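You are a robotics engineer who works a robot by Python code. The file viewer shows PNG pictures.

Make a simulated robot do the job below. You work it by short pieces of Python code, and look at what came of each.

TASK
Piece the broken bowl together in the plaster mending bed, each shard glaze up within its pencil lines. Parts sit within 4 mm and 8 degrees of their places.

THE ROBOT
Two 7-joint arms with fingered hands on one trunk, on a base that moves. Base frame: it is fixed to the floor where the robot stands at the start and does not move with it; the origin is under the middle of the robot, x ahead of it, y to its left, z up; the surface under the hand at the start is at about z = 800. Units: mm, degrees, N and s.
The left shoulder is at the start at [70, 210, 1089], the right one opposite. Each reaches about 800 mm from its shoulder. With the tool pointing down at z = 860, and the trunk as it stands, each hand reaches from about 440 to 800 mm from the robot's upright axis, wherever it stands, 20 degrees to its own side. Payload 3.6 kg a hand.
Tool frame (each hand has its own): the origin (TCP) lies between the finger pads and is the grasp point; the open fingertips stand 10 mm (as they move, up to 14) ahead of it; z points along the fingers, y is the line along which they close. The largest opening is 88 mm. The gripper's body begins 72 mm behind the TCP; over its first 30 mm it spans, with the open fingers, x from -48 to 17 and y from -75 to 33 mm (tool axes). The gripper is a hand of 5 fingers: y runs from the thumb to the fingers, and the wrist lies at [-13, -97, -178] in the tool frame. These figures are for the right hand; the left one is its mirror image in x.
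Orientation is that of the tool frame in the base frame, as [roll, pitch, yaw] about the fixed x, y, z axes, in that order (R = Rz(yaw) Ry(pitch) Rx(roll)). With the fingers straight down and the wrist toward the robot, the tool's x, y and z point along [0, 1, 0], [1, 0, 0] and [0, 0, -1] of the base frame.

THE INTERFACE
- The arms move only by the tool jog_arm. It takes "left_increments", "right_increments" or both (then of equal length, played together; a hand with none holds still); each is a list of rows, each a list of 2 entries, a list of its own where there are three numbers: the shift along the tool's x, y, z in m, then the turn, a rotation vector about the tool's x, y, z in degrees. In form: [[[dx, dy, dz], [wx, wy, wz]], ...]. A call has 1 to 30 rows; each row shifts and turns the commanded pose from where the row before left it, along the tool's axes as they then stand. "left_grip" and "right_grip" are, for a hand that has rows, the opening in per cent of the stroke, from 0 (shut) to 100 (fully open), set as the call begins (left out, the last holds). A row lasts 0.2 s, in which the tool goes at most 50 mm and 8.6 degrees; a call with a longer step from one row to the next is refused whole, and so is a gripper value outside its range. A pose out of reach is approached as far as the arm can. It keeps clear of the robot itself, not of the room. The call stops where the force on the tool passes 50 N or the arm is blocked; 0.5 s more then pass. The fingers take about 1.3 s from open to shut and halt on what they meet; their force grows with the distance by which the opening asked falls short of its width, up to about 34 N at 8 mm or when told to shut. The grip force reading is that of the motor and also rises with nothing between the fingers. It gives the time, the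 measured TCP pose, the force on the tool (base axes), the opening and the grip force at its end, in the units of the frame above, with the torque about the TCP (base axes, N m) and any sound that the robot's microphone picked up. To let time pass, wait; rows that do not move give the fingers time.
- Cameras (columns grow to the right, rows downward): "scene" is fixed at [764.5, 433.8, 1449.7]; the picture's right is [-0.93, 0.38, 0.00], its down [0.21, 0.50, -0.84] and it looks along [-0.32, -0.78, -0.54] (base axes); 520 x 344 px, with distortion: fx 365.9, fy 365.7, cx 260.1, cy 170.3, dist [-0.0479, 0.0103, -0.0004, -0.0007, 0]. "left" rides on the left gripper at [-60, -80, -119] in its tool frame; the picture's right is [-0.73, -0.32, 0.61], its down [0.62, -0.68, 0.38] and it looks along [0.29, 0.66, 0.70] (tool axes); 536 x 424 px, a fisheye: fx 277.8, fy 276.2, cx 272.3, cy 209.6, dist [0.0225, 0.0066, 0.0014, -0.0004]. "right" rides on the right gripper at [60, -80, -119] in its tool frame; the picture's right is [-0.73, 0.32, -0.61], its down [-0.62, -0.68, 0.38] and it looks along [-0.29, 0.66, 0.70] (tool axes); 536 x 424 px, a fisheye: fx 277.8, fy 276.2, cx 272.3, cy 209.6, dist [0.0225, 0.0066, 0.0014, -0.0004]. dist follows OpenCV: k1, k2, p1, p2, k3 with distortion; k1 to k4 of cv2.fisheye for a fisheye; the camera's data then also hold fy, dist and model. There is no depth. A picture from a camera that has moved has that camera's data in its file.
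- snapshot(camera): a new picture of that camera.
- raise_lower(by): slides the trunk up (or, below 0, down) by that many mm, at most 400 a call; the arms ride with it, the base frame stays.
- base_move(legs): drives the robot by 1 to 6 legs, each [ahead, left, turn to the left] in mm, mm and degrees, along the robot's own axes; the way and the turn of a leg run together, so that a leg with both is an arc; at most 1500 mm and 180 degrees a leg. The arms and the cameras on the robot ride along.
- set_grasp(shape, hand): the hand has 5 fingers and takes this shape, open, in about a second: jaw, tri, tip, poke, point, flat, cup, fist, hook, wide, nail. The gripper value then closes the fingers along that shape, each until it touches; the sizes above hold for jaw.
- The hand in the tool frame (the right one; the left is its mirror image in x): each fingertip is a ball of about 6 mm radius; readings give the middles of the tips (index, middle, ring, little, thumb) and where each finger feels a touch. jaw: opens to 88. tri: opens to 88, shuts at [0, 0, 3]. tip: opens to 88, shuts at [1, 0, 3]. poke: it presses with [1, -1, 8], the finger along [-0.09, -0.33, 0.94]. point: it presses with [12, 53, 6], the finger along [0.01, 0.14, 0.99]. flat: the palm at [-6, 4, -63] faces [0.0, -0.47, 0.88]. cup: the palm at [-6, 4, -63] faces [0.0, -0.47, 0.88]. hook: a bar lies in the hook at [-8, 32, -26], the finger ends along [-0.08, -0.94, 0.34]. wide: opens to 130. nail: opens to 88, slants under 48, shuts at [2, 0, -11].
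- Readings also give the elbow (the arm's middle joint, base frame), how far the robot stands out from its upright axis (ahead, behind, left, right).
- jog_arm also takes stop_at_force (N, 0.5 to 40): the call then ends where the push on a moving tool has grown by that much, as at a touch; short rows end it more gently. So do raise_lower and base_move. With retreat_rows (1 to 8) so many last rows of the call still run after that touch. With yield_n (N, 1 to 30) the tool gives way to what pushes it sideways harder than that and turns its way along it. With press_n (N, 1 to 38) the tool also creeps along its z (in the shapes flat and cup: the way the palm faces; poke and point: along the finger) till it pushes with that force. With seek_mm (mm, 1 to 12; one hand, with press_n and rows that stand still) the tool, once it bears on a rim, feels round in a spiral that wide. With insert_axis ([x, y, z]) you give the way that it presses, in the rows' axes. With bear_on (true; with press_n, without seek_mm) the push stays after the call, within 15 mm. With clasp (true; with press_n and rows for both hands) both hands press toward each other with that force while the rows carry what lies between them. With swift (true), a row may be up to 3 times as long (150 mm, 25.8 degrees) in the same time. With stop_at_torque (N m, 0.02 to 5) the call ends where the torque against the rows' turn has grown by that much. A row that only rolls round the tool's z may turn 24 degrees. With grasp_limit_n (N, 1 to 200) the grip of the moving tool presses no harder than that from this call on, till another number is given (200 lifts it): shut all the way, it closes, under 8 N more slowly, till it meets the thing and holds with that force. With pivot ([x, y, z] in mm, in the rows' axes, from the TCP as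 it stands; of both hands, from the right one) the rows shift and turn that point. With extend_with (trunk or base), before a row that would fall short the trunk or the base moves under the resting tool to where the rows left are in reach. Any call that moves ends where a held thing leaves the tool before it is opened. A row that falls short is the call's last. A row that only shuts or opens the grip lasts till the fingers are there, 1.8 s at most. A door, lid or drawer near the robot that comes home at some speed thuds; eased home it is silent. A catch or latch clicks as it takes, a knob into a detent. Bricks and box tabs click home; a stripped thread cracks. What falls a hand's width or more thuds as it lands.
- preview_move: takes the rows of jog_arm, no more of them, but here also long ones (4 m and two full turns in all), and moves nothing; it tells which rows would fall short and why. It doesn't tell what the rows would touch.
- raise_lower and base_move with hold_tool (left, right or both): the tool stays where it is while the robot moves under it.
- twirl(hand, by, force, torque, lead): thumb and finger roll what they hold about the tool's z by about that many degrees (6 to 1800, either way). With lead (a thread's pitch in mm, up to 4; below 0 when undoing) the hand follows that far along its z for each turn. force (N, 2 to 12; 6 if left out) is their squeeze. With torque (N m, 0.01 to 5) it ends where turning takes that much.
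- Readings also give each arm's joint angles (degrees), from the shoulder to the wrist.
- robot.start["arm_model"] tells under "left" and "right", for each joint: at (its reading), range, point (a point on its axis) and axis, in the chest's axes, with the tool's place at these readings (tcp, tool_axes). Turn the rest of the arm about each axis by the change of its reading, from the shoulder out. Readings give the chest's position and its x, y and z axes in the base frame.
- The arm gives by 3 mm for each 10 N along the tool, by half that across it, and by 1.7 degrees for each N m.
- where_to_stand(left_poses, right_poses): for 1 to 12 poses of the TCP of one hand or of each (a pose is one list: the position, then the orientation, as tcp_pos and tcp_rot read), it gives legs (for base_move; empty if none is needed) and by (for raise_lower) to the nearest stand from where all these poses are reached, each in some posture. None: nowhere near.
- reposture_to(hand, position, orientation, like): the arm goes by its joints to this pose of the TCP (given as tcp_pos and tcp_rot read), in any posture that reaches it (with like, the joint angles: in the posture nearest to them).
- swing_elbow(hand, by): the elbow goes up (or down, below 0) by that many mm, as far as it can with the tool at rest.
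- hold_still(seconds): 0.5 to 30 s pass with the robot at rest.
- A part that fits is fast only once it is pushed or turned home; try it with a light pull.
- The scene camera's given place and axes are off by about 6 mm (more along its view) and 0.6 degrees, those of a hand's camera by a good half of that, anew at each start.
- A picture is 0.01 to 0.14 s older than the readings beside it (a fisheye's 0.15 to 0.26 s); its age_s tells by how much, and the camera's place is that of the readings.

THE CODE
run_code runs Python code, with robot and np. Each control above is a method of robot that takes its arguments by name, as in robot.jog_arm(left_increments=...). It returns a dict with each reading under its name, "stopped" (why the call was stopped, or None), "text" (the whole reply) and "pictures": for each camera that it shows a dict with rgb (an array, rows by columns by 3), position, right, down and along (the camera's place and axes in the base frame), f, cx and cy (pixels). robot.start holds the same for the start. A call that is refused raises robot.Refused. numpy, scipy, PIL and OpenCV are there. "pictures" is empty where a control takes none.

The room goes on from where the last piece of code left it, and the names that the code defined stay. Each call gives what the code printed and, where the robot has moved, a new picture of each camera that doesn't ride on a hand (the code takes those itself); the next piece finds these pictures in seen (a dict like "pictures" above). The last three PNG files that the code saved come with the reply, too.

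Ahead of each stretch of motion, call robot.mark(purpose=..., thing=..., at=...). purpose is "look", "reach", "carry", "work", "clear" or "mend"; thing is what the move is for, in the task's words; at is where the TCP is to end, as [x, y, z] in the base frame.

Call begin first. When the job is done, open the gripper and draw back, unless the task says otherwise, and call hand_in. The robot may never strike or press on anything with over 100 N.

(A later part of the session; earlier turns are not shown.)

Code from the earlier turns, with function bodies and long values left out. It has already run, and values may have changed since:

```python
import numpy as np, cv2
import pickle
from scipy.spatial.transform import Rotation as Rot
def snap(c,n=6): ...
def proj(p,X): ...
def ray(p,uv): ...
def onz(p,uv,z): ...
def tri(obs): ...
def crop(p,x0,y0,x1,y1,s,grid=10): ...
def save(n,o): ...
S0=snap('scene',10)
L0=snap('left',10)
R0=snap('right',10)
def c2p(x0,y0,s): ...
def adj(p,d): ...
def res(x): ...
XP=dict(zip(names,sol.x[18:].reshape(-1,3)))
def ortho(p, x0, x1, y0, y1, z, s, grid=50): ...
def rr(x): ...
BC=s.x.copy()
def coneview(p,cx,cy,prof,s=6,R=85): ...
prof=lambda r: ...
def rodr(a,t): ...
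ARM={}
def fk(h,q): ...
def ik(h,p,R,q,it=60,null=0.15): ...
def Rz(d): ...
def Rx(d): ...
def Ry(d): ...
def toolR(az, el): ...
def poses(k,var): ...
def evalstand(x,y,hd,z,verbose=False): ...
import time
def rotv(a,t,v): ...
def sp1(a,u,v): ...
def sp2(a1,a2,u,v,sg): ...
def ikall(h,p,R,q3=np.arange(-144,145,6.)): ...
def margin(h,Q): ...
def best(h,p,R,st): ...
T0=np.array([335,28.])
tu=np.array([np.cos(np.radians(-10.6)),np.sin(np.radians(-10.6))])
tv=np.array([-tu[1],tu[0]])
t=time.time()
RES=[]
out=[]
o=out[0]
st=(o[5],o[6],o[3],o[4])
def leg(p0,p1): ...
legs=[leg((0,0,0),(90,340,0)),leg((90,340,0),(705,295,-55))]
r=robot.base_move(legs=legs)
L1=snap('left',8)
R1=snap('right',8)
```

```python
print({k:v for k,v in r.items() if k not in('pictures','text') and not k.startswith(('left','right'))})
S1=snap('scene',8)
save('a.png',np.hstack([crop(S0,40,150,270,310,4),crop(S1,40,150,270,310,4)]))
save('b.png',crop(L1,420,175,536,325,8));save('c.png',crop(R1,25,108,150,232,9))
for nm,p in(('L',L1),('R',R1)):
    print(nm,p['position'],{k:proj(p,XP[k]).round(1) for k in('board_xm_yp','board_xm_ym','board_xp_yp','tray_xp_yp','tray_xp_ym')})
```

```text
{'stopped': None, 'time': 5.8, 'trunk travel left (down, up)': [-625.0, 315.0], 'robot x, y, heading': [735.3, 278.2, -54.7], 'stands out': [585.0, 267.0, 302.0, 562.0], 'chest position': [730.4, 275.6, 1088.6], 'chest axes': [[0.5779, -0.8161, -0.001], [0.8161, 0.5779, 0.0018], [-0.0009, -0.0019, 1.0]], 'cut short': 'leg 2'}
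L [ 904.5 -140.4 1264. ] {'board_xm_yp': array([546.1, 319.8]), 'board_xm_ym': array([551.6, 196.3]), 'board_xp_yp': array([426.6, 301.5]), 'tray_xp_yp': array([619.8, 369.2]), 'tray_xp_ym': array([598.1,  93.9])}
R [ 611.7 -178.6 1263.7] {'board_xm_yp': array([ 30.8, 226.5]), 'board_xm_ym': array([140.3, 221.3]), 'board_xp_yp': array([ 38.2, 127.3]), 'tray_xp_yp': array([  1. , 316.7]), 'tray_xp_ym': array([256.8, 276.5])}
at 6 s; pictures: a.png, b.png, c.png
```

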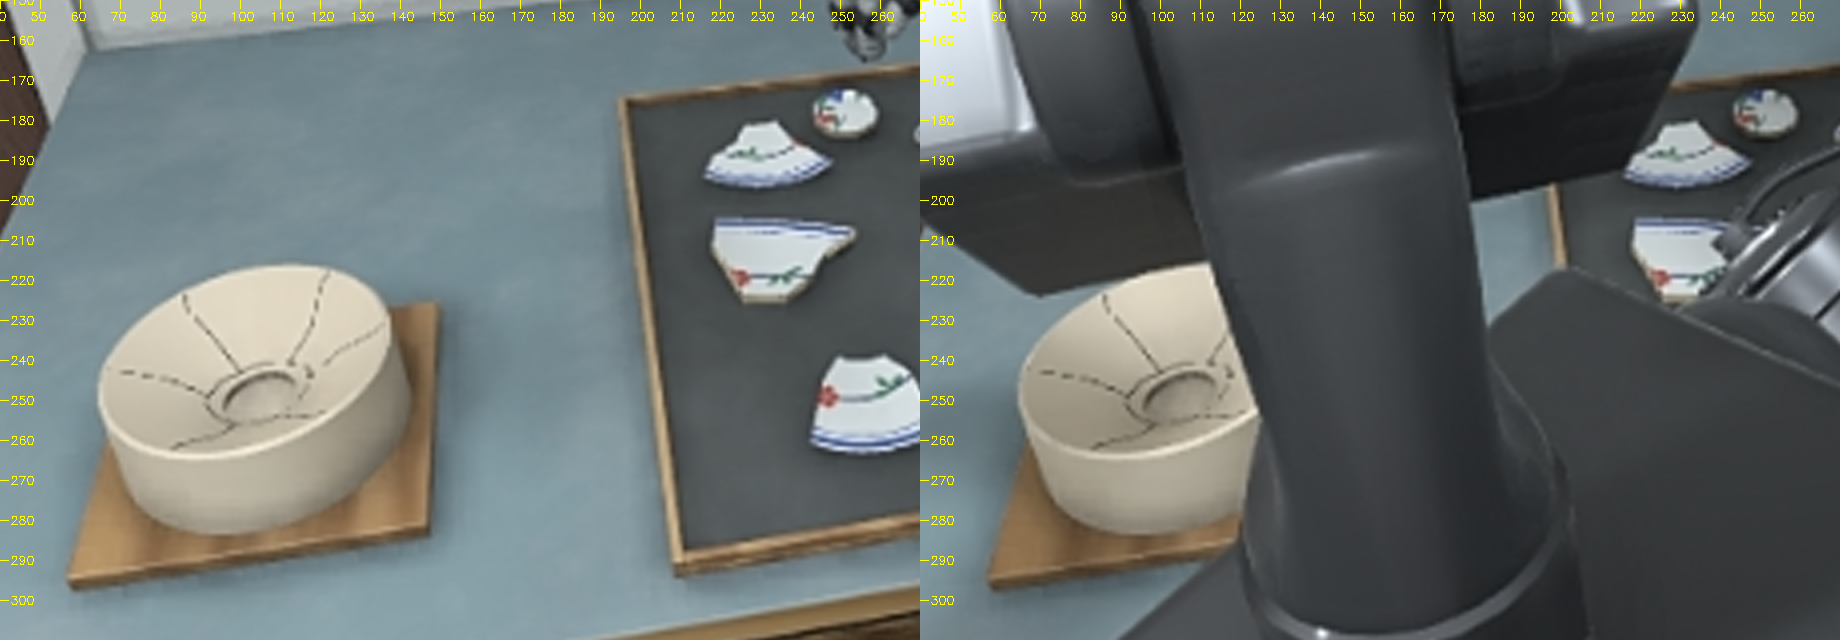

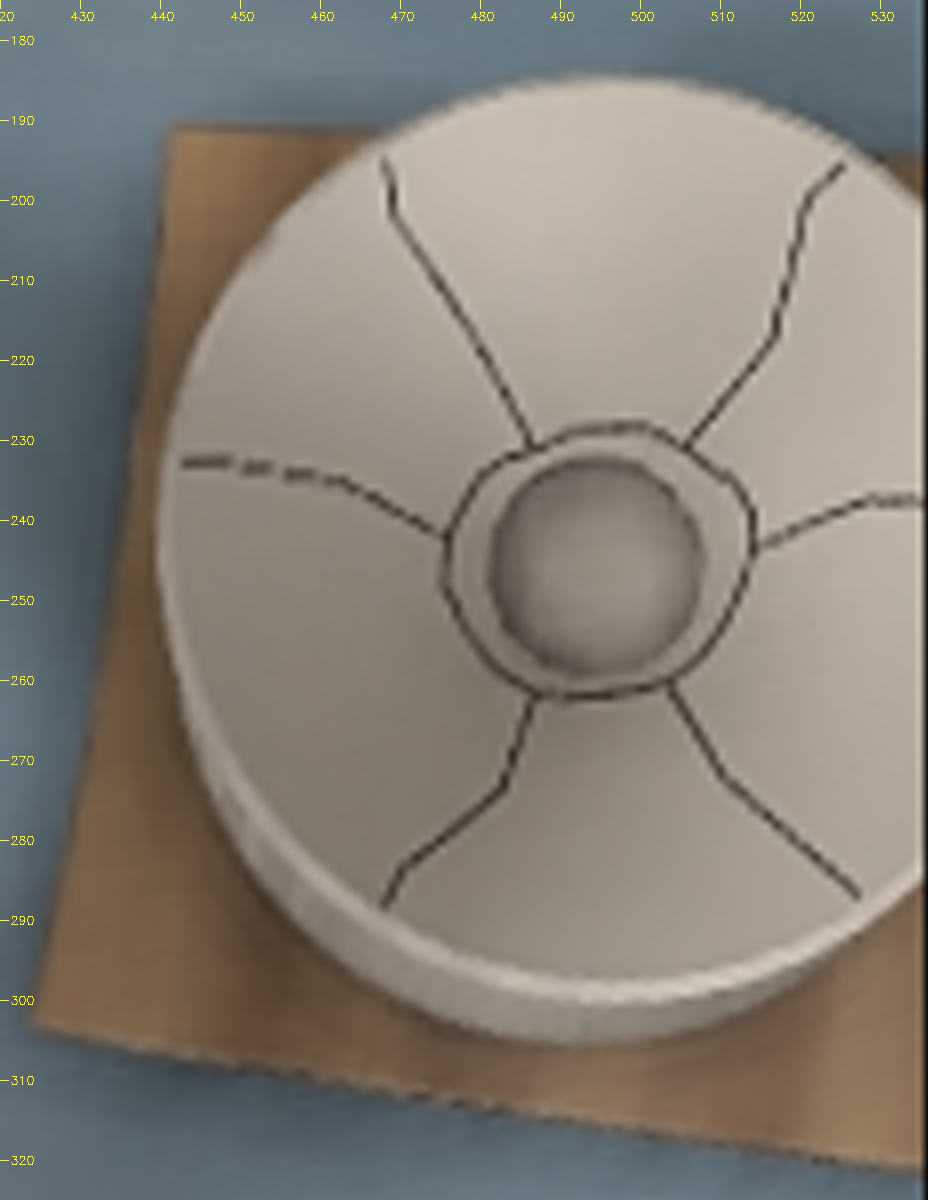

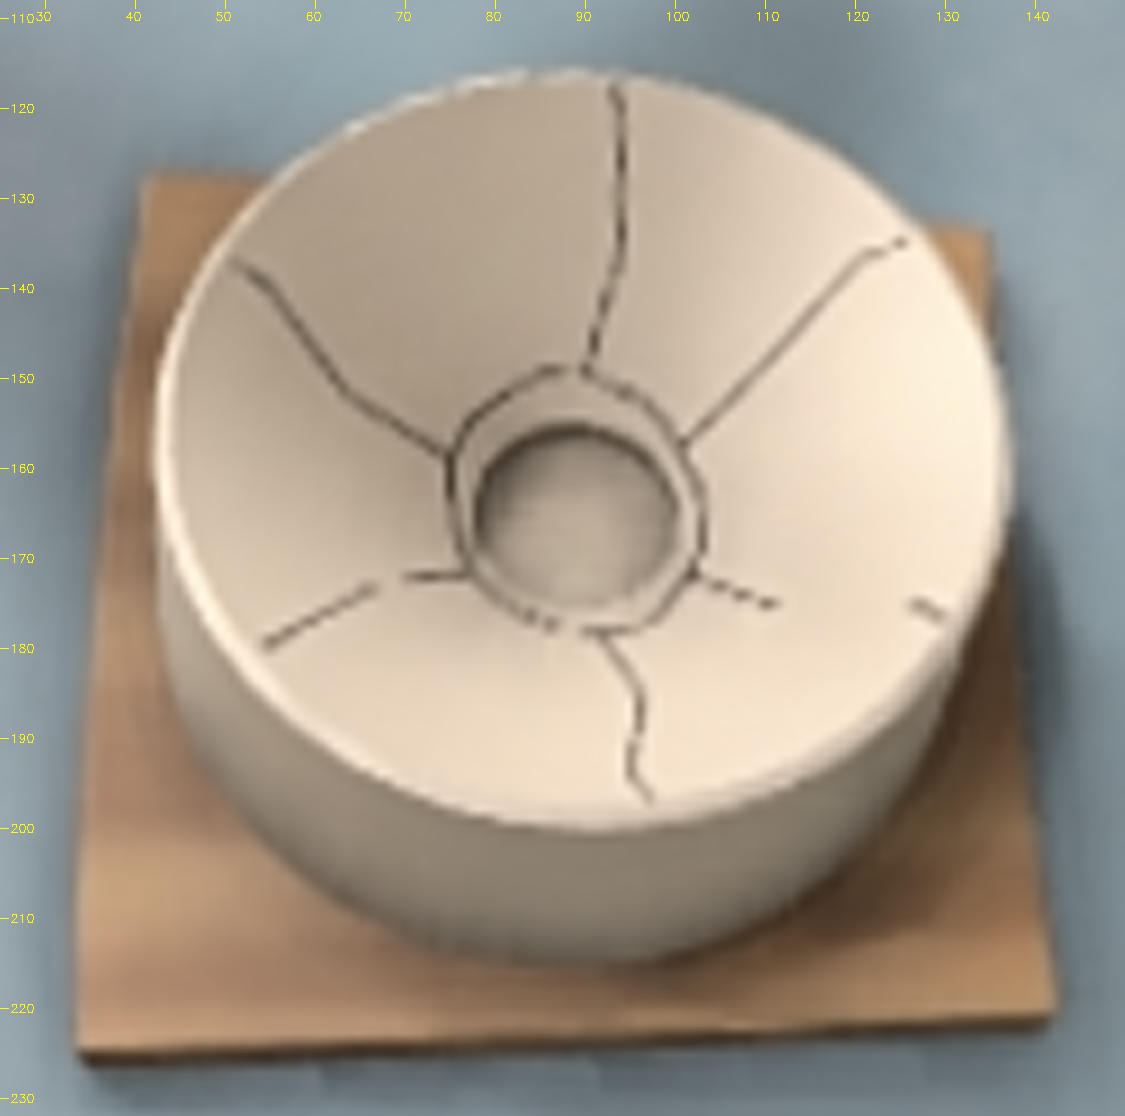

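```python
robot.mark(purpose='reach',thing='foot shard of the bowl',at=[445,-400,900])
r=robot.raise_lower(by=180,hold_tool='both');print(r['stopped'])
r=robot.set_grasp(shape='tri',hand='right');print(r['text'])
L2=snap('left',8);R2=snap('right',8)
save('a.png',crop(L2,0,0,536,424,2,50));save('b.png',crop(R2,0,0,536,424,2,50))
```

```text
None
time: 10.0
left_tcp_pos: [1000.6, -169.9, 1144.7]
left_tcp_rot: [-179.8, -0.1, 35.4]
left_contact_force: [0.2, 0.1, -0.2]
left_wrist_torque: [-0.02, 0.0, 0.02]
left_gripper_width: 87.8
left_finger_force: 0.1
left_shape: jaw
left_fingertips: [[-5.0, 49.4, 2.1], [8.6, 49.7, 2.5], [22.3, 50.6, -0.5], [36.2, 47.5, -15.7], [-0.3, -50.2, 0.4]]
left_joint angles: [119.2, 11.2, -112.4, 100.3, 77.4, -68.2, 93.1]
left_elbow: [1127.1, 139.2, 1403.3]
right_tcp_pos: [610.0, -279.5, 1145.1]
right_tcp_rot: [180.0, -0.1, 35.3]
right_contact_force: [-0.7, 0.2, -0.7]
right_wrist_torque: [-0.01, 0.04, 0.01]
right_gripper_width: 86.6
right_finger_force: 0.2
right_shape: tri
right_fingertips: [[7.1, 48.9, 1.5], [-6.7, 49.4, 3.0], [-21.0, -6.0, -41.0], [-30.7, -7.7, -45.6], [0.1, -49.8, 1.1]]
right_joint angles: [44.4, 116.4, -45.6, 128.1, 90.9, -45.5, 25.1]
right_elbow: [330.0, -8.6, 1367.7]
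trunk travel left (down, up): [-805.0, 135.0]
robot x, y, heading: [735.2, 278.2, -54.7]
stands out: [586.0, 267.0, 302.0, 566.0]
chest position: [731.3, 274.8, 1267.6]
chest axes: [[0.578, -0.816, -0.002], [0.8161, 0.578, 0.0016], [-0.0002, -0.0026, 1.0]]
at 10 s; pictures: scene, a.png, b.png
```

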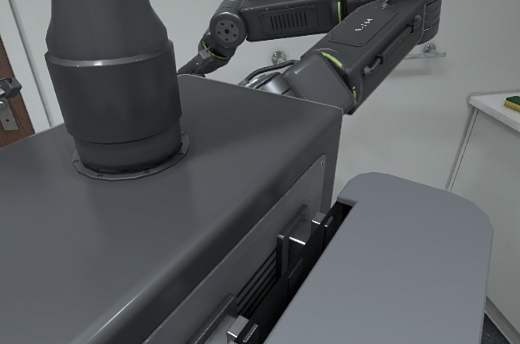

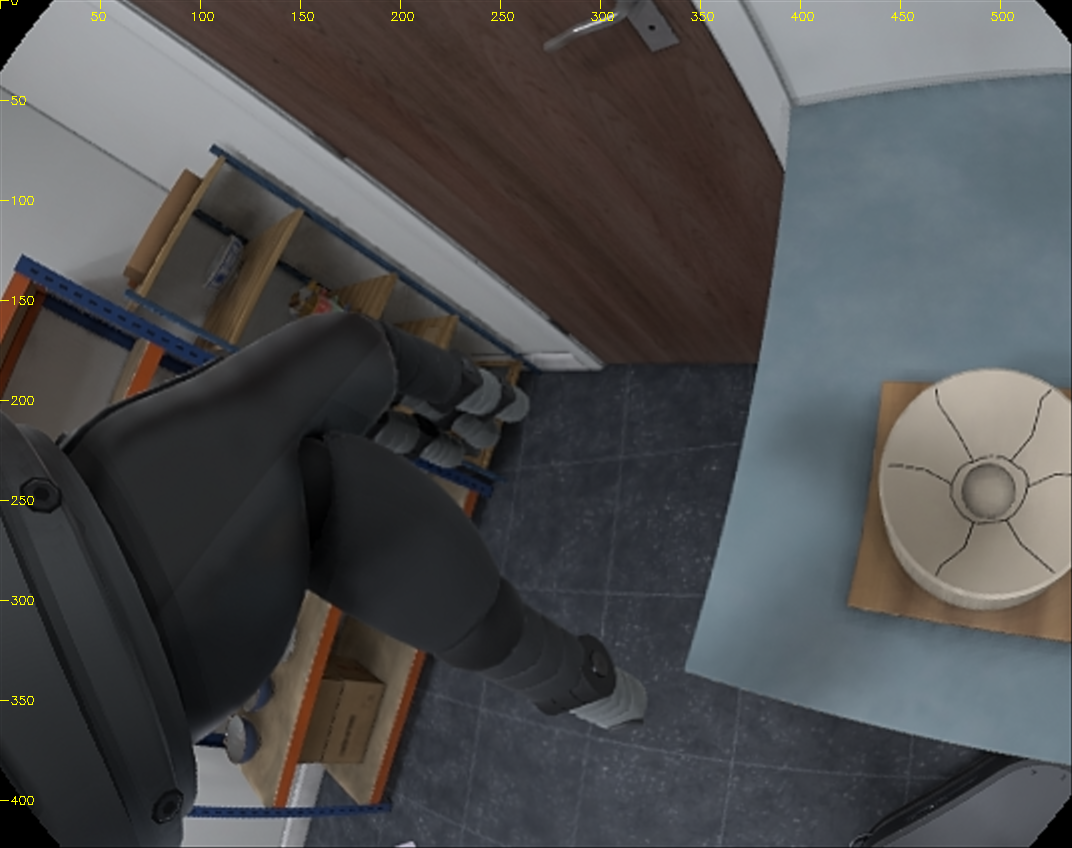

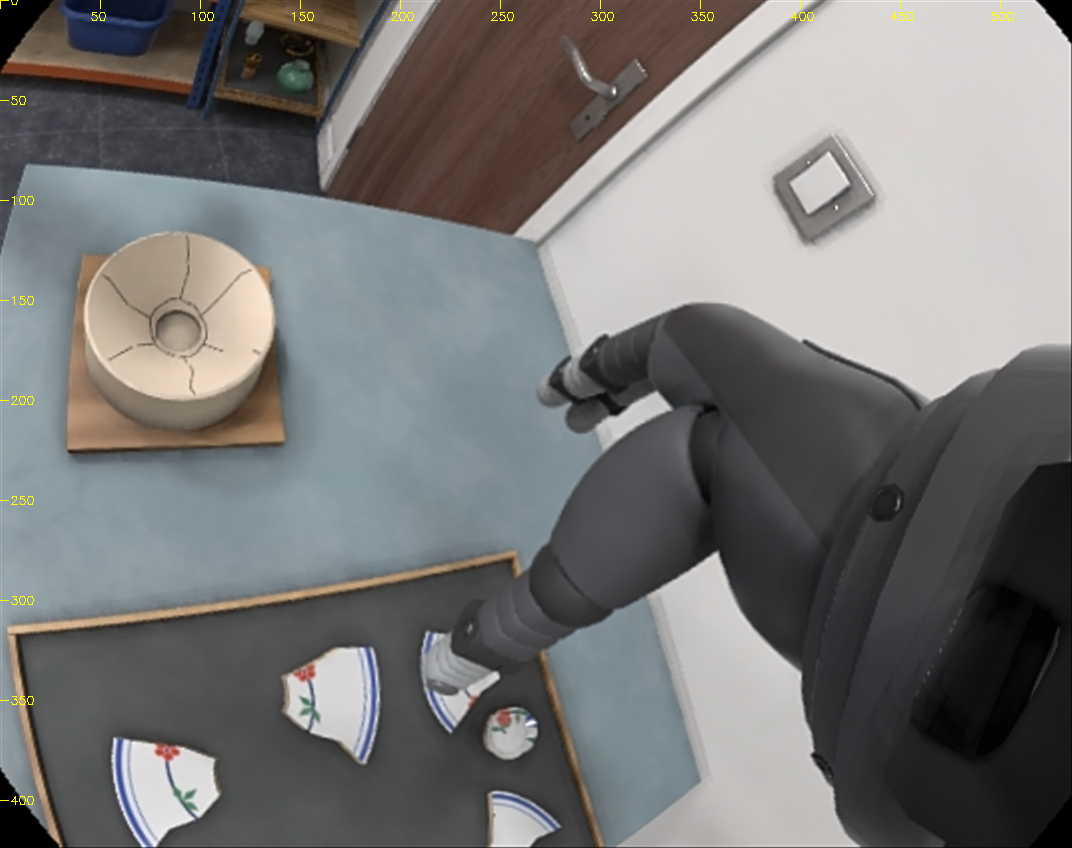

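```python
def pose(r,h): return np.array(r[h+'_tcp_pos'],float),Rot.from_euler('xyz',r[h+'_tcp_rot'],degrees=True).as_matrix()
def camtool(p,h):
    t,R=pose(p['read'],h);M=np.stack([p['right'],p['down'],p['along']],1)
    return R.T@(p['position']-t),R.T@M
for p,h in((L0,'left'),(L1,'left'),(L2,'left'),(R0,'right'),(R1,'right'),(R2,'right')): 
    a,b=camtool(p,h);print(h,a.round(2),b.T.round(4).tolist())
CT={'left':camtool(L2,'left'),'right':camtool(R2,'right')}
ST=(733,276.5,-54.7,1268)
def camat(h,t,R):
    q={k:v for k,v in (L2 if h=='left' else R2).items() if k not in('img','rgb','read')};q['position']=t+R@CT[h][0];q['right'],q['down'],q['along']=(R@CT[h][1]).T;return q
# hand as spheres (right hand; mirror x for the left)
HS=np.array([[0,50,0,12],[-20,50,-5,22],[-15,45,-45,28],[0,-50,0,10],[0,-50,-35,14],[-12,-10,-75,38],[-13,-45,-105,42],[-13,-70,-140,48],[-13,-97,-178,60],[60,-85,-125,28]],float)
def spheres(h,t,R):
    s=HS.copy()
    if h=='left':s[:,0]*=-1
    return np.c_[t+s[:,:3]@R.T,s[:,3]]
bed0=np.array([BC[0],BC[1],855])
RS=[]
for k,var in(('A','out'),('B','in'),('B','out'),('C','in'),('D','out'),('E','out'),('F','in')):
    p,R=poses(k,var)[1]
    for dz in(0,40,80):RS.append(spheres('right',p+[0,0,dz],R))
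RS.append(spheres('right',bed0,toolR(5,0)));RS=np.vstack(RS)
cand=[]
dcam=ray(dict(L2,position=np.zeros(3),right=np.array([1.,0,0]),down=np.array([0,1.,0]),along=np.array([0,0,1.])),np.array([[400,170.],[415,210],[380,130]]))
for az in range(-60,61,15):
  for el in(45,52,60):
    for D in(250,290):
      dirw=-np.array([np.cos(np.radians(az))*np.cos(np.radians(el)),np.sin(np.radians(az))*np.cos(np.radians(el)),np.sin(np.radians(el))]);c=bed0-D*dirw
      for j,dc in enumerate(dcam):
        dt=CT['left'][1]@dc;R0_=Rot.align_vectors([dirw],[dt])[0].as_matrix()
        for roll in range(0,360,20):
            R=rodr(dirw,np.radians(roll))@R0_;t=c-R@CT['left'][0];s=spheres('left',t,R)
            cl=(np.linalg.norm(s[:,None,:3]-RS[None,:,:3],axis=2)-s[:,None,3]-RS[None,:,3]).min()
            if cl<45 or (s[:,2]-s[:,3]).min()<880:continue
            m,q=best('left',t,R,ST)
            if m>12:cand.append((round(np.degrees(Rot.from_matrix(R@pose(r,'left')[1].T).magnitude())),az,el,D,j,roll,round(cl),round(m),t.round(),R,q.round()))
cand.sort(key=lambda c:c[0])
for c in cand[:25]:print(c[:9],c[10])
for a in(-105,-115,-125): print(a,best('right',np.array([437,-423,820.]),toolR(a,0),ST),best('right',np.array([856,-256,850.]),toolR(a+122,0),ST))
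```

```text
Traceback (most recent call last):
  File "code13", line 7, in <module>
    a,b=camtool(p,h);print(h,a.round(2),b.T.round(4).tolist())
        ~~~~~~~^^^^^
  File "code13", line 4, in camtool
    t,R=pose(p['read'],h);M=np.stack([p['right'],p['down'],p['along']],1)
        ~~~~^^^^^^^^^^^^^
  File "code13", line 2, in pose
    def pose(r,h): return np.array(r[h+'_tcp_pos'],float),Rot.from_euler('xyz',r[h+'_tcp_rot'],degrees=True).as_matrix()
                                   ~^^^^^^^^^^^^^^
KeyError: 'left_tcp_pos'
at 10 s; pictures: none, as the robot has not moved
```

```python
LAST=r;print(L2['read'])
L0['read']=R0['read']=robot.start;L2['read']=R2['read']=r
_snap=snap
def snap(c,n=6):
    p=_snap(c,n);p['read']={k:v for k,v in LAST.items() if k not in('pictures','text')};p['cam']=c;return p
for p,h in((L0,'left'),(L2,'left'),(R0,'right'),(R2,'right')): 
    a,b=camtool(p,h);print(h,a.round(2),b.T.round(4).tolist())
CT={'left':camtool(L2,'left'),'right':camtool(R2,'right')}
ST=(733,276.5,-54.7,1268)
def camat(h,t,R):
    q={k:v for k,v in (L2 if h=='left' else R2).items() if k not in('img','rgb','read')};q['position']=t+R@CT[h][0];q['right'],q['down'],q['along']=(R@CT[h][1]).T;return q
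HS=np.array([[0,50,0,12],[-20,50,-5,22],[-15,45,-45,28],[0,-50,0,10],[0,-50,-35,14],[-12,-10,-75,38],[-13,-45,-105,42],[-13,-70,-140,48],[-13,-97,-178,60],[60,-85,-125,28]],float)
def spheres(h,t,R):
    s=HS.copy()
    if h=='left':s[:,0]*=-1
    return np.c_[t+s[:,:3]@R.T,s[:,3]]
bed0=np.array([BC[0],BC[1],855])
RS=[]
for k,var in(('A','out'),('B','in'),('B','out'),('C','in'),('D','out'),('E','out'),('F','in')):
    p,R=poses(k,var)[1]
    for dz in(0,40,80):RS.append(spheres('right',p+[0,0,dz],R))
RS.append(spheres('right',bed0,toolR(5,0)));RS=np.vstack(RS)
cand=[]
dcam=ray(dict(L2,position=np.zeros(3),right=np.array([1.,0,0]),down=np.array([0,1.,0]),along=np.array([0,0,1.])),np.array([[400,170.],[415,210],[380,130]]))
for az in range(-60,61,15):
  for el in(45,52,60):
    for D in(250,290):
      dirw=-np.array([np.cos(np.radians(az))*np.cos(np.radians(el)),np.sin(np.radians(az))*np.cos(np.radians(el)),np.sin(np.radians(el))]);c=bed0-D*dirw
      for j,dc in enumerate(dcam):
        dt=CT['left'][1]@dc;R0_=Rot.align_vectors([dirw],[dt])[0].as_matrix()
        for roll in range(0,360,20):
            R=rodr(dirw,np.radians(roll))@R0_;t=c-R@CT['left'][0];s=spheres('left',t,R)
            cl=(np.linalg.norm(s[:,None,:3]-RS[None,:,:3],axis=2)-s[:,None,3]-RS[None,:,3]).min()
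            if cl<45 or (s[:,2]-s[:,3]).min()<880:continue
            m,q=best('left',t,R,ST)
            if m>12:cand.append((round(np.degrees(Rot.from_matrix(R@pose(r,'left')[1].T).magnitude())),az,el,D,j,roll,round(cl),round(m),t.round(),R,q.round()))
cand.sort(key=lambda c:c[0])
for c in cand[:25]:print(c[:9],c[10])
for a in(-105,-115,-125): print(a,best('right',np.array([437,-423,820.]),toolR(a,0),ST),best('right',np.array([856,-256,850.]),toolR(a+122,0),ST))
```

```text
{'stopped': None, 'taken': ''}
left [ -60.35  -80.43 -120.03] [[-0.7263, -0.3203, 0.6082], [0.6233, -0.6798, 0.3864], [0.2895, 0.6598, 0.6935]]
left [ -60.65  -78.26 -119.53] [[-0.7239, -0.3234, 0.6094], [0.6261, -0.679, 0.3834], [0.2897, 0.659, 0.694]]
right [  60.06  -79.31 -118.26] [[-0.7265, 0.3231, -0.6065], [-0.6246, -0.6786, 0.3865], [-0.2867, 0.6596, 0.6948]]
right [  60.26  -79.27 -118.4 ] [[-0.7269, 0.3238, -0.6056], [-0.6232, -0.6814, 0.3838], [-0.2883, 0.6564, 0.6971]]
-105 (np.float64(46.208014570741426), array([ 48.29521188,  77.65308263, -96.        ,  68.20801457,
        40.86791046, -24.14273247,  88.84352487])) (np.float64(44.999999999999986), array([  67.70374183,   49.81480498, -102.        ,   80.95362662,
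        117.75492958,  -34.42725757,  -63.66538871]))
-115 (np.float64(46.80678037527795), array([ 49.57061772,  76.37710918, -96.        ,  68.80678038,
        41.01940082, -32.39569684,  96.74649071])) (np.float64(50.546800473205565), array([ 63.04863679,  52.27630825, -96.        ,  85.73424302,
       102.36193068, -30.45319953, -43.86752266]))
-125 (np.float64(41.76421411240756), array([  55.2593818 ,   74.39810318, -102.        ,   68.17613922,
         43.82973563,  -39.23578589,  104.26755526])) (np.float64(52.077251468657295), array([ 58.01120524,  53.89992956, -90.        ,  90.10609008,
        83.61868517, -28.92274853, -20.84915726]))
at 10 s; pictures: none, as the robot has not moved
```

```python
for p in(L1,L2,R1,R2):print(p['position'],p['right'],p['along'])
cand=[]
for az in range(-75,76,15):
  for el in(40,48,56):
    for D in(280,330):
      dirw=-np.array([np.cos(np.radians(az))*np.cos(np.radians(el)),np.sin(np.radians(az))*np.cos(np.radians(el)),np.sin(np.radians(el))]);c=bed0-D*dirw
      for j,dc in enumerate(dcam):
        dt=CT['left'][1]@dc;R0_=Rot.align_vectors([dirw],[dt])[0].as_matrix()
        for roll in range(0,360,20):
            R=rodr(dirw,np.radians(roll))@R0_;t=c-R@CT['left'][0];s=spheres('left',t,R)
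            cl=(np.linalg.norm(s[:,None,:3]-RS[None,:,:3],axis=2)-s[:,None,3]-RS[None,:,3]).min()
            if cl<25 or (s[:,2]-s[:,3]).min()<860:continue
            m,q=best('left',t,R,ST)
            if m>3:cand.append((round(np.degrees(Rot.from_matrix(R@pose(r,'left')[1].T).magnitude())),az,el,D,j,roll,round(cl),round(m),t.round(),R,q.round()))
cand.sort(key=lambda c:c[0]);print(len(cand))
for c in cand[:40]:print(c[:9],c[10])
```

```text
[ 904.5 -140.4 1264. ] [-0.7774 -0.1557 -0.6094] [ 0.6184 -0.3666 -0.6951]
[ 905.9 -141.7 1264.4] [-0.7778 -0.1534 -0.6095] [ 0.6175 -0.3667 -0.6958]
[ 611.7 -178.6 1263.7] [-0.4063 -0.6833  0.6067] [ 0.1435 -0.7034 -0.6961]
[ 613.2 -180.1 1263.6] [-0.407  -0.6849  0.6043] [ 0.145  -0.7016 -0.6976]
201
(25, 75, 48, 330, 2, 140, 36, 28, array([946., -80., 953.])) [  87.   26. -114.  116.   46.  -52.  109.]
(25, 75, 48, 330, 2, 160, 26, 29, array([ 966., -100.,  966.])) [  90.   24. -114.  113.   46.  -52.   90.]
(27, 60, 56, 330, 0, 140, 30, 34, array([ 980., -138.,  983.])) [  89.   24. -108.  102.   65.  -47.   80.]
(27, 75, 40, 330, 2, 200, 35, 27, array([970., -88., 941.])) [  88.   28. -120.  117.   26.  -48.  103.]
(28, 75, 40, 280, 2, 180, 28, 34, array([ 940., -107.,  894.])) [  70.   26. -108.  107.   27.  -47.  108.]
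(28, 75, 40, 330, 2, 180, 47, 25, array([950., -70., 926.])) [  84.   29. -120.  119.   25.  -47.  121.]
(29, 75, 48, 330, 0, 180, 36, 25, array([944., -89., 955.])) [  90.   24. -120.  119.   32.  -52.  133.]
(30, 75, 40, 330, 0, 220, 40, 24, array([958., -86., 936.])) [  82.   30. -120.  120.   12.  -51.  130.]
(30, 75, 40, 330, 0, 240, 29, 26, array([ 971., -105.,  953.])) [  86.   29. -120.  118.   12.  -49.  112.]
(31, 60, 56, 330, 1, 160, 32, 33, array([ 973., -134.,  980.])) [  92.   25. -114.  108.   52.  -46.  115.]
(32, 60, 48, 330, 0, 180, 39, 40, array([ 994., -135.,  965.])) [  79.   31. -102.  104.   52.  -41.   71.]
(32, 60, 48, 330, 1, 200, 44, 36, array([ 990., -137.,  965.])) [  81.   32. -108.  108.   36.  -38.  102.]
(32, 60, 56, 330, 2, 100, 32, 33, array([ 970., -110.,  975.])) [  94.   22. -114.  101.   81.  -46.   78.]
(33, 60, 48, 330, 0, 160, 41, 36, array([ 980., -113.,  953.])) [  81.   32. -108.  108.   51.  -40.   95.]
(33, 60, 48, 330, 2, 140, 39, 39, array([ 987., -108.,  953.])) [  84.   30. -108.  103.   66.  -42.   70.]
(33, 60, 56, 330, 0, 120, 34, 33, array([ 964., -116.,  975.])) [  92.   24. -114.  106.   66.  -45.  104.]
(33, 60, 56, 330, 2, 120, 28, 33, array([ 987., -134.,  983.])) [  95.   20. -114.   96.   80.  -46.   59.]
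(33, 75, 40, 330, 1, 260, 32, 25, array([ 968., -110.,  956.])) [  82.   30. -120.  119.   -0.  -53.  129.]
(33, 75, 48, 330, 1, 220, 30, 22, array([ 951., -102.,  962.])) [  88.   24. -120.  120.   22.  -59.  144.]
(34, 45, 56, 330, 1, 140, 40, 39, array([ 997., -158.,  977.])) [  87.   25. -108.   95.   73.  -40.   84.]
(34, 45, 56, 330, 1, 160, 25, 42, array([1004., -183.,  985.])) [  84.   24. -102.   89.   76.  -39.   57.]
(34, 75, 56, 330, 2, 80, 27, 28, array([922., -83., 974.])) [  93.   20. -114.  113.   64.  -53.  118.]
(35, 45, 56, 330, 0, 120, 39, 37, array([ 996., -149.,  976.])) [  88.   23. -108.   90.   87.  -44.   63.]
(37, 60, 40, 330, 0, 200, 46, 38, array([ 999., -121.,  937.])) [  77.   35. -108.  106.   36.  -28.   86.]
(37, 60, 40, 330, 2, 160, 51, 38, array([987., -92., 922.])) [  76.   35. -108.  106.   55.  -32.   78.]
(37, 75, 40, 330, 1, 240, 45, 23, array([957., -92., 939.])) [  79.   29. -120.  121.    2.  -58.  146.]
(38, 60, 40, 330, 2, 180, 45, 40, array([1005., -114.,  934.])) [  75.   35. -102.  104.   53.  -36.   58.]
(38, 60, 48, 330, 2, 120, 43, 37, array([965., -88., 947.])) [  82.   32. -108.  107.   67.  -42.   89.]
(38, 60, 48, 330, 2, 160, 37, 39, array([1002., -132.,  965.])) [  86.   27. -108.  100.   65.  -42.   53.]
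(38, 75, 48, 330, 2, 120, 40, 25, array([920., -66., 947.])) [  90.   24. -120.  119.   43.  -47.  135.]
(39, 30, 56, 330, 1, 120, 41, 39, array([1012., -182.,  974.])) [  87.   20. -108.   78.  100.  -42.   57.]
(39, 45, 48, 330, 1, 180, 39, 49, array([1016., -172.,  963.])) [ 74.  30. -96.  90.  73. -32.  51.]
(39, 45, 56, 330, 2, 100, 41, 33, array([ 996., -134.,  974.])) [  92.   20. -114.   86.  103.  -46.   48.]
(39, 60, 40, 330, 0, 180, 52, 36, array([ 984., -100.,  925.])) [  74.   37. -108.  108.   36.  -31.  104.]
(39, 60, 40, 330, 1, 220, 53, 37, array([ 999., -129.,  943.])) [  74.   36. -108.  107.   16.  -29.  110.]
(39, 60, 48, 330, 1, 180, 43, 32, array([ 978., -116.,  954.])) [  84.   31. -114.  112.   35.  -41.  127.]
(40, 30, 56, 330, 1, 140, 37, 39, array([1018., -208.,  980.])) [  87.   16. -108.   70.  108.  -39.   29.]
(40, 45, 48, 330, 0, 140, 51, 43, array([1006., -136.,  950.])) [  78.   30. -102.   92.   83.  -38.   59.]
(40, 45, 48, 330, 1, 160, 52, 45, array([1008., -148.,  953.])) [  77.   32. -102.   96.   68.  -33.   79.]
(40, 75, 40, 330, 0, 200, 52, 23, array([937., -71., 924.])) [  79.   29. -120.  121.   12.  -53.  148.]
at 10 s; pictures: none, as the robot has not moved
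```

```python
cand=[]
for az in (0,10,20,30):
  for el in(52,56):
    for D in(300,320):
      dirw=-np.array([np.cos(np.radians(az))*np.cos(np.radians(el)),np.sin(np.radians(az))*np.cos(np.radians(el)),np.sin(np.radians(el))]);c=bed0-D*dirw
      for j,dc in enumerate(dcam):
        dt=CT['left'][1]@dc;R0_=Rot.align_vectors([dirw],[dt])[0].as_matrix()
        for roll in range(0,360,10):
            R=rodr(dirw,np.radians(roll))@R0_;t=c-R@CT['left'][0];s=spheres('left',t,R)
            cl=(np.linalg.norm(s[:,None,:3]-RS[None,:,:3],axis=2)-s[:,None,3]-RS[None,:,3]).min()
            if cl<35 or (s[:,2]-s[:,3]).min()<880:continue
            m,q=best('left',t,R,ST);turn=round(np.degrees(Rot.from_matrix(R@pose(r,'left')[1].T).magnitude()))
            if m>15 and turn<75:cand.append((turn,az,el,D,j,roll,round(cl),round(m),t.round(),R,q.round(),round(float(np.hypot(*(s[:5,:2]-BC[:2]).T).min()))))
cand.sort(key=lambda c:-c[6]+(c[3]-300)*0.7);print(len(cand))
for c in cand[:12]:print(c[:9],c[10],c[11])

from scipy.spatial.transform import Slerp
CMD={h:pose(LAST,h) for h in('left','right')}
def path(p0,R0,way,v=40.,w=7.5,n=None,blend=35.):
    """poses along a corner-rounded polyline, eased at both ends"""
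    Ps=[np.array(p0,float)]+[np.array(a[0],float) for a in way];Rs=[R0]+[a[1] for a in way]
    L=[max(np.linalg.norm(Ps[i+1]-Ps[i])/v,np.degrees(Rot.from_matrix(Rs[i].T@Rs[i+1]).magnitude())/w,1e-6) for i in range(len(way))]
    s=np.r_[0,np.cumsum(L)];T=s[-1];sl=Slerp(s,Rot.from_matrix(np.array(Rs)))
    if n is None:n=max(2,int(np.ceil(T+1.5)))
    vel=np.minimum(1,np.minimum(np.arange(n)+0.8,np.arange(n)[::-1]+0.6)/2.);ss=np.cumsum(vel)/vel.sum()*T
    P=np.array(Ps);f=lambda x:np.stack([np.interp(x,s,P[:,i]) for i in range(3)],-1);out=[]
    for x in ss:
        hw=min(blend/v,x,T-x);out.append((f(np.linspace(x-hw,x+hw,9)).mean(0),sl(min(x,T)).as_matrix()))
    out[-1]=(Ps[-1],Rs[-1]);return out
def rows(p0,R0,ps):
    o=[]
    for p,R in ps:
        o.append([[float(a) for a in R0.T@(p-p0)/1000],[float(a) for a in np.degrees(Rot.from_matrix(R0.T@R).as_rotvec())]]);p0,R0=p,R
    return o
def brief(r,h='right'):
    print('t',r['time'],'stopped',r['stopped'],{k:r[k] for k in r if k not in('text','pictures','stopped','time','trunk travel left (down, up)','robot x, y, heading','stands out','chest axes') and not k.startswith(('left' if h=='right' else 'right'))})
obs=cand[0];OBS=(obs[8],obs[9])
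gpre=(np.array([445,-405,885.]),toolR(-115,0))
pl=path(*CMD['left'],[OBS]);pr=path(*CMD['right'],[gpre]);n=max(len(pl),len(pr))
pl=path(*CMD['left'],[OBS],n=n);pr=path(*CMD['right'],[gpre],n=n);print(n)
print(robot.preview_move(left_increments=rows(*CMD['left'],pl),right_increments=rows(*CMD['right'],pr))['text'])
```

```text
68
(48, 20, 52, 300, 1, 140, 40, 22, array([1015., -236.,  943.])) [  82.    4. -114.   44.  138.  -45.   -4.] 160
(50, 10, 52, 300, 1, 100, 39, 17, array([1014., -216.,  938.])) [  83.    0. -120.   39.  141.  -55.   22.] 167
(46, 20, 52, 300, 1, 130, 37, 28, array([1014., -223.,  940.])) [  82.    7. -114.   50.  133.  -43.   11.] 163
(61, 20, 52, 300, 2, 70, 37, 21, array([ 989., -150.,  948.])) [  86.    8. -120.   56.  140.  -60.   34.] 159
(45, 20, 52, 300, 1, 120, 36, 33, array([1012., -209.,  938.])) [  80.   10. -108.   56.  120.  -45.   28.] 166
(52, 20, 52, 320, 1, 150, 50, 18, array([1025., -244.,  963.])) [  83.    3. -114.   40.  144.  -48.  -18.] 165
(50, 10, 52, 320, 1, 100, 49, 18, array([1026., -214.,  954.])) [  85.    2. -120.   40.  141.  -56.   22.] 179
(47, 20, 52, 300, 1, 110, 35, 35, array([1008., -197.,  938.])) [  81.   13. -108.   61.  116.  -46.   42.] 168
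(45, 30, 52, 300, 1, 120, 35, 39, array([ 998., -177.,  938.])) [  81.   20. -108.   77.   99.  -38.   63.] 167
(51, 30, 52, 300, 2, 90, 35, 30, array([ 993., -148.,  939.])) [  85.   14. -114.   67.  124.  -51.   33.] 159
(48, 20, 52, 320, 1, 140, 48, 24, array([1026., -232.,  959.])) [  84.    6. -114.   46.  138.  -46.   -4.] 170
(54, 30, 52, 320, 0, 90, 47, 34, array([ 993., -143.,  956.])) [  84.   22. -108.   80.  109.  -47.   64.] 174
10
every row is in reach
left fingertips at the last pose, as now bent (base frame): [[1009.0, -283.0, 933.0], [1020.0, -283.0, 925.0], [1034.0, -282.0, 920.0], [1053.0, -282.0, 927.0], [1017.0, -187.0, 955.0]]
right fingertips at the last pose, as now bent (base frame): [[431.0, -450.0, 884.0], [417.0, -445.0, 883.0], [428.0, -388.0, 926.0], [420.0, -382.0, 931.0], [466.0, -357.0, 884.0]]
at 10 s; pictures: scene
```

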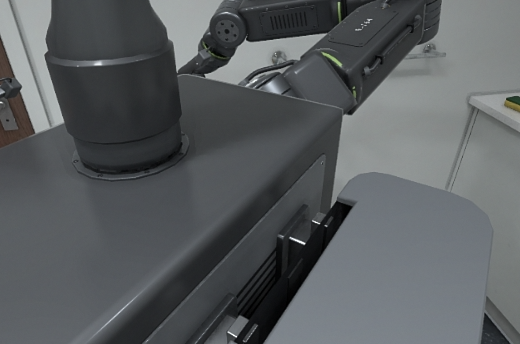

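```python
def go(way=None,left=None,grip=None,v=40.,w=7.5,n=None,blend=35.,hold=0,show=True,**kw):
    global LAST
    a={};ps={}
    for h,wy in(('right',way),('left',left)):
        if wy:ps[h]=path(*CMD[h],wy,v=v,w=w,n=n,blend=blend)
    n=max(len(p) for p in ps.values())
    for h,wy in(('right',way),('left',left)):
        if wy:
            ps[h]=path(*CMD[h],wy,v=v,w=w,n=n,blend=blend);a[h+'_increments']=rows(*CMD[h],ps[h])+[[[0,0,0],[0,0,0]]]*hold
    if grip is not None:a['right_grip']=float(grip)
    r=robot.jog_arm(**a,**kw);LAST=r
    for h in ps:
        m=pose(r,h);c=ps[h][-1];e=m[0]-c[0];ea=np.degrees(Rot.from_matrix(m[1]@c[1].T).as_rotvec())
        if r['stopped'] or np.linalg.norm(e)>8 or np.linalg.norm(ea)>3: CMD[h]=m;print('CMD reset',h)
        else:CMD[h]=c
        if show:print(h,'meas-cmd',e.round(1),ea.round(2))
    if show:brief(r)
    return r
obs=cand[4];d=obs[8]+obs[9]@CT['left'][0]-bed0;OBS=(obs[8]+10*d/np.linalg.norm(d),obs[9])
robot.mark(purpose='reach',thing='foot shard of the bowl',at=[float(a) for a in gpre[0]])
r=go([gpre],left=[OBS],grip=76)
L3=snap('left',12);R3=snap('right',12)
save('a.png',crop(L3,0,0,536,424,2,50));save('b.png',crop(R3,0,0,536,424,2.4,50))
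```

```text
right meas-cmd [-1.7  0.2 -1.7] [ 0.09 -0.04 -0.  ]
left meas-cmd [ 0.  -0.1  1.3] [-0.36  0.05  0.04]
t 13.4 stopped None {'right_tcp_pos': [443.3, -404.8, 883.3], 'right_tcp_rot': [-179.9, 0.0, -25.0], 'right_contact_force': [0.2, -0.5, -0.4], 'right_wrist_torque': [0.0, 0.0, 0.01], 'right_gripper_width': 66.9, 'right_finger_force': 0.1, 'right_shape': 'tri', 'right_fingertips': [[6.7, 39.1, 3.1], [-7.3, 39.9, 2.7], [-20.8, -5.8, -45.7], [-30.4, -5.8, -51.8], [0.5, -39.6, 3.2]], 'right_joint angles': [35.1, 87.8, -72.8, 86.8, 40.8, -42.7, 93.5], 'right_elbow': [370.2, -100.5, 1242.9], "right joints allow a turn about the tool's z of": [90.0, -30.0], 'chest position': [732.1, 273.1, 1269.1]}
at 13 s; pictures: scene, a.png, b.png
```

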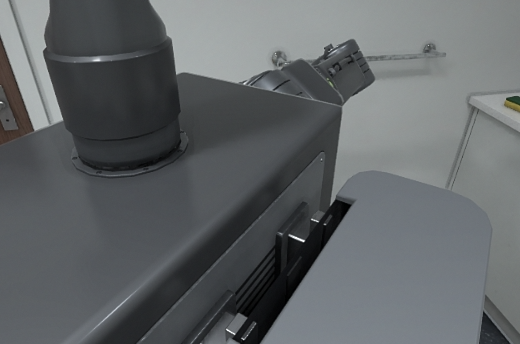

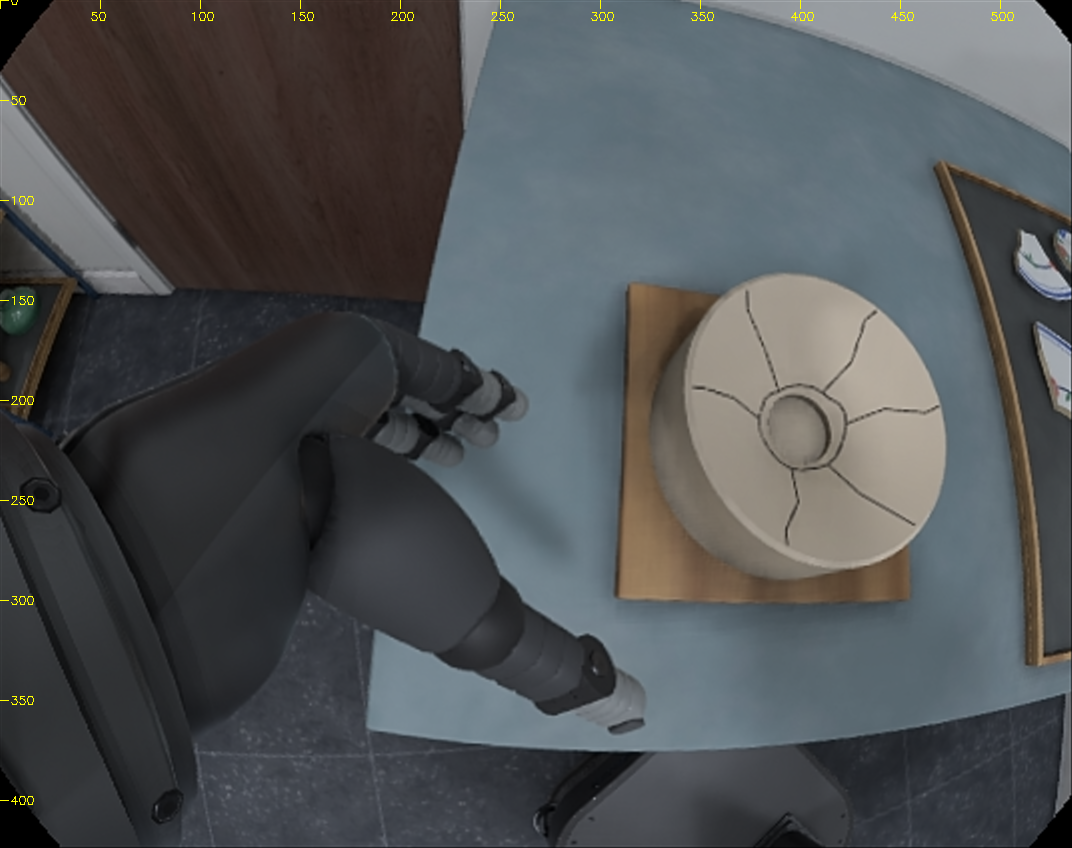

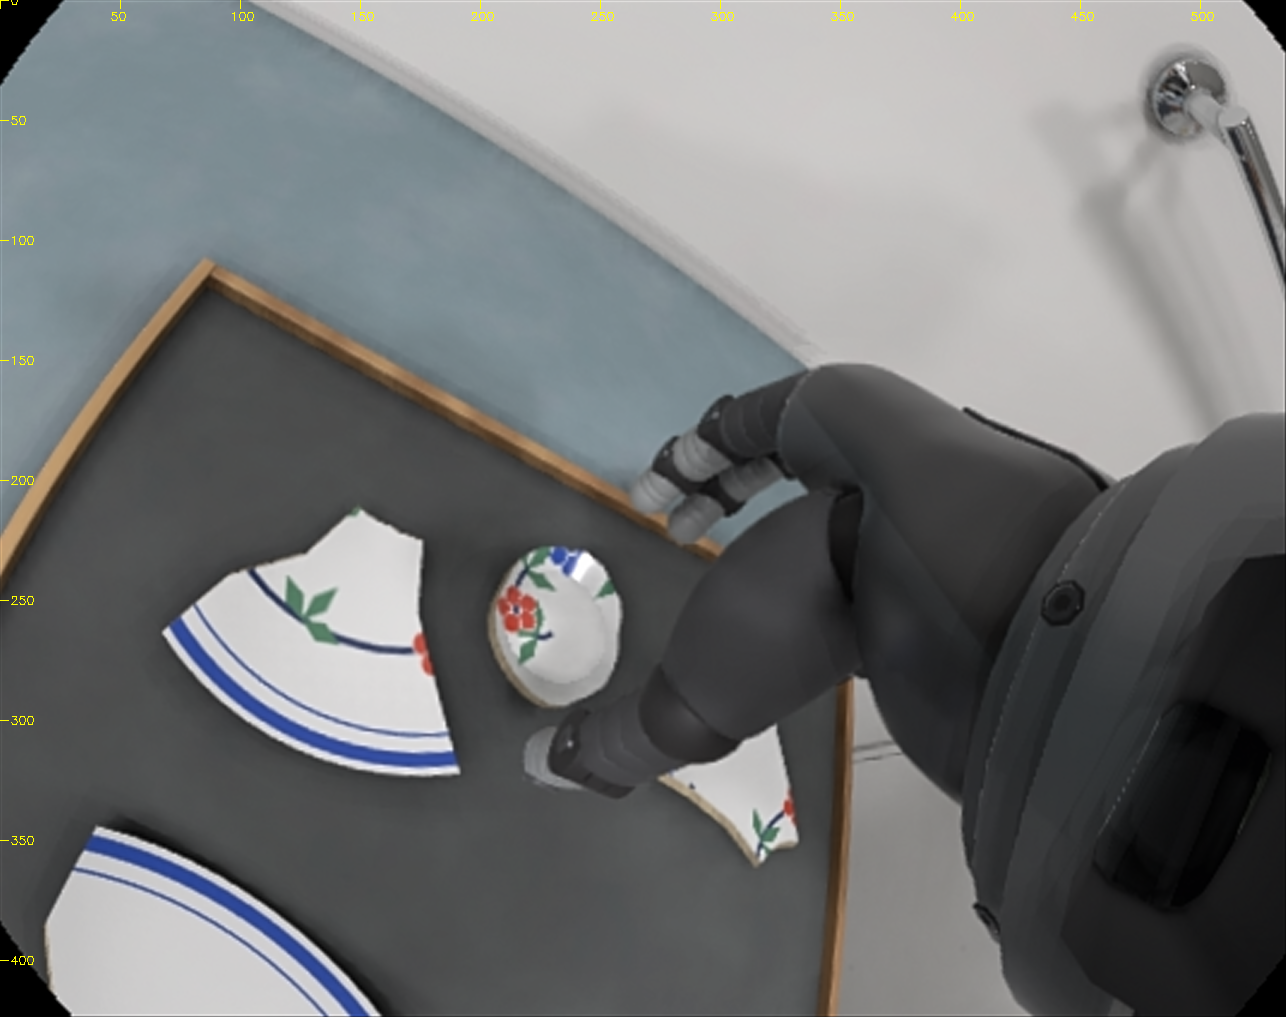

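```python
save('a.png',crop(L3,320,130,480,305,7.5));save('b.png',crop(R3,195,195,315,335,9));save('c.png',crop(R3,60,200,200,330,8))
pickle.dump(dict(S0=S0,L0=L0,R0=R0,L1=L1,R1=R1,L2=L2,R2=R2,L3=L3,R3=R3),open('views.pkl','wb'))
```

```text
at 13 s; pictures: a.png, b.png, c.png
```

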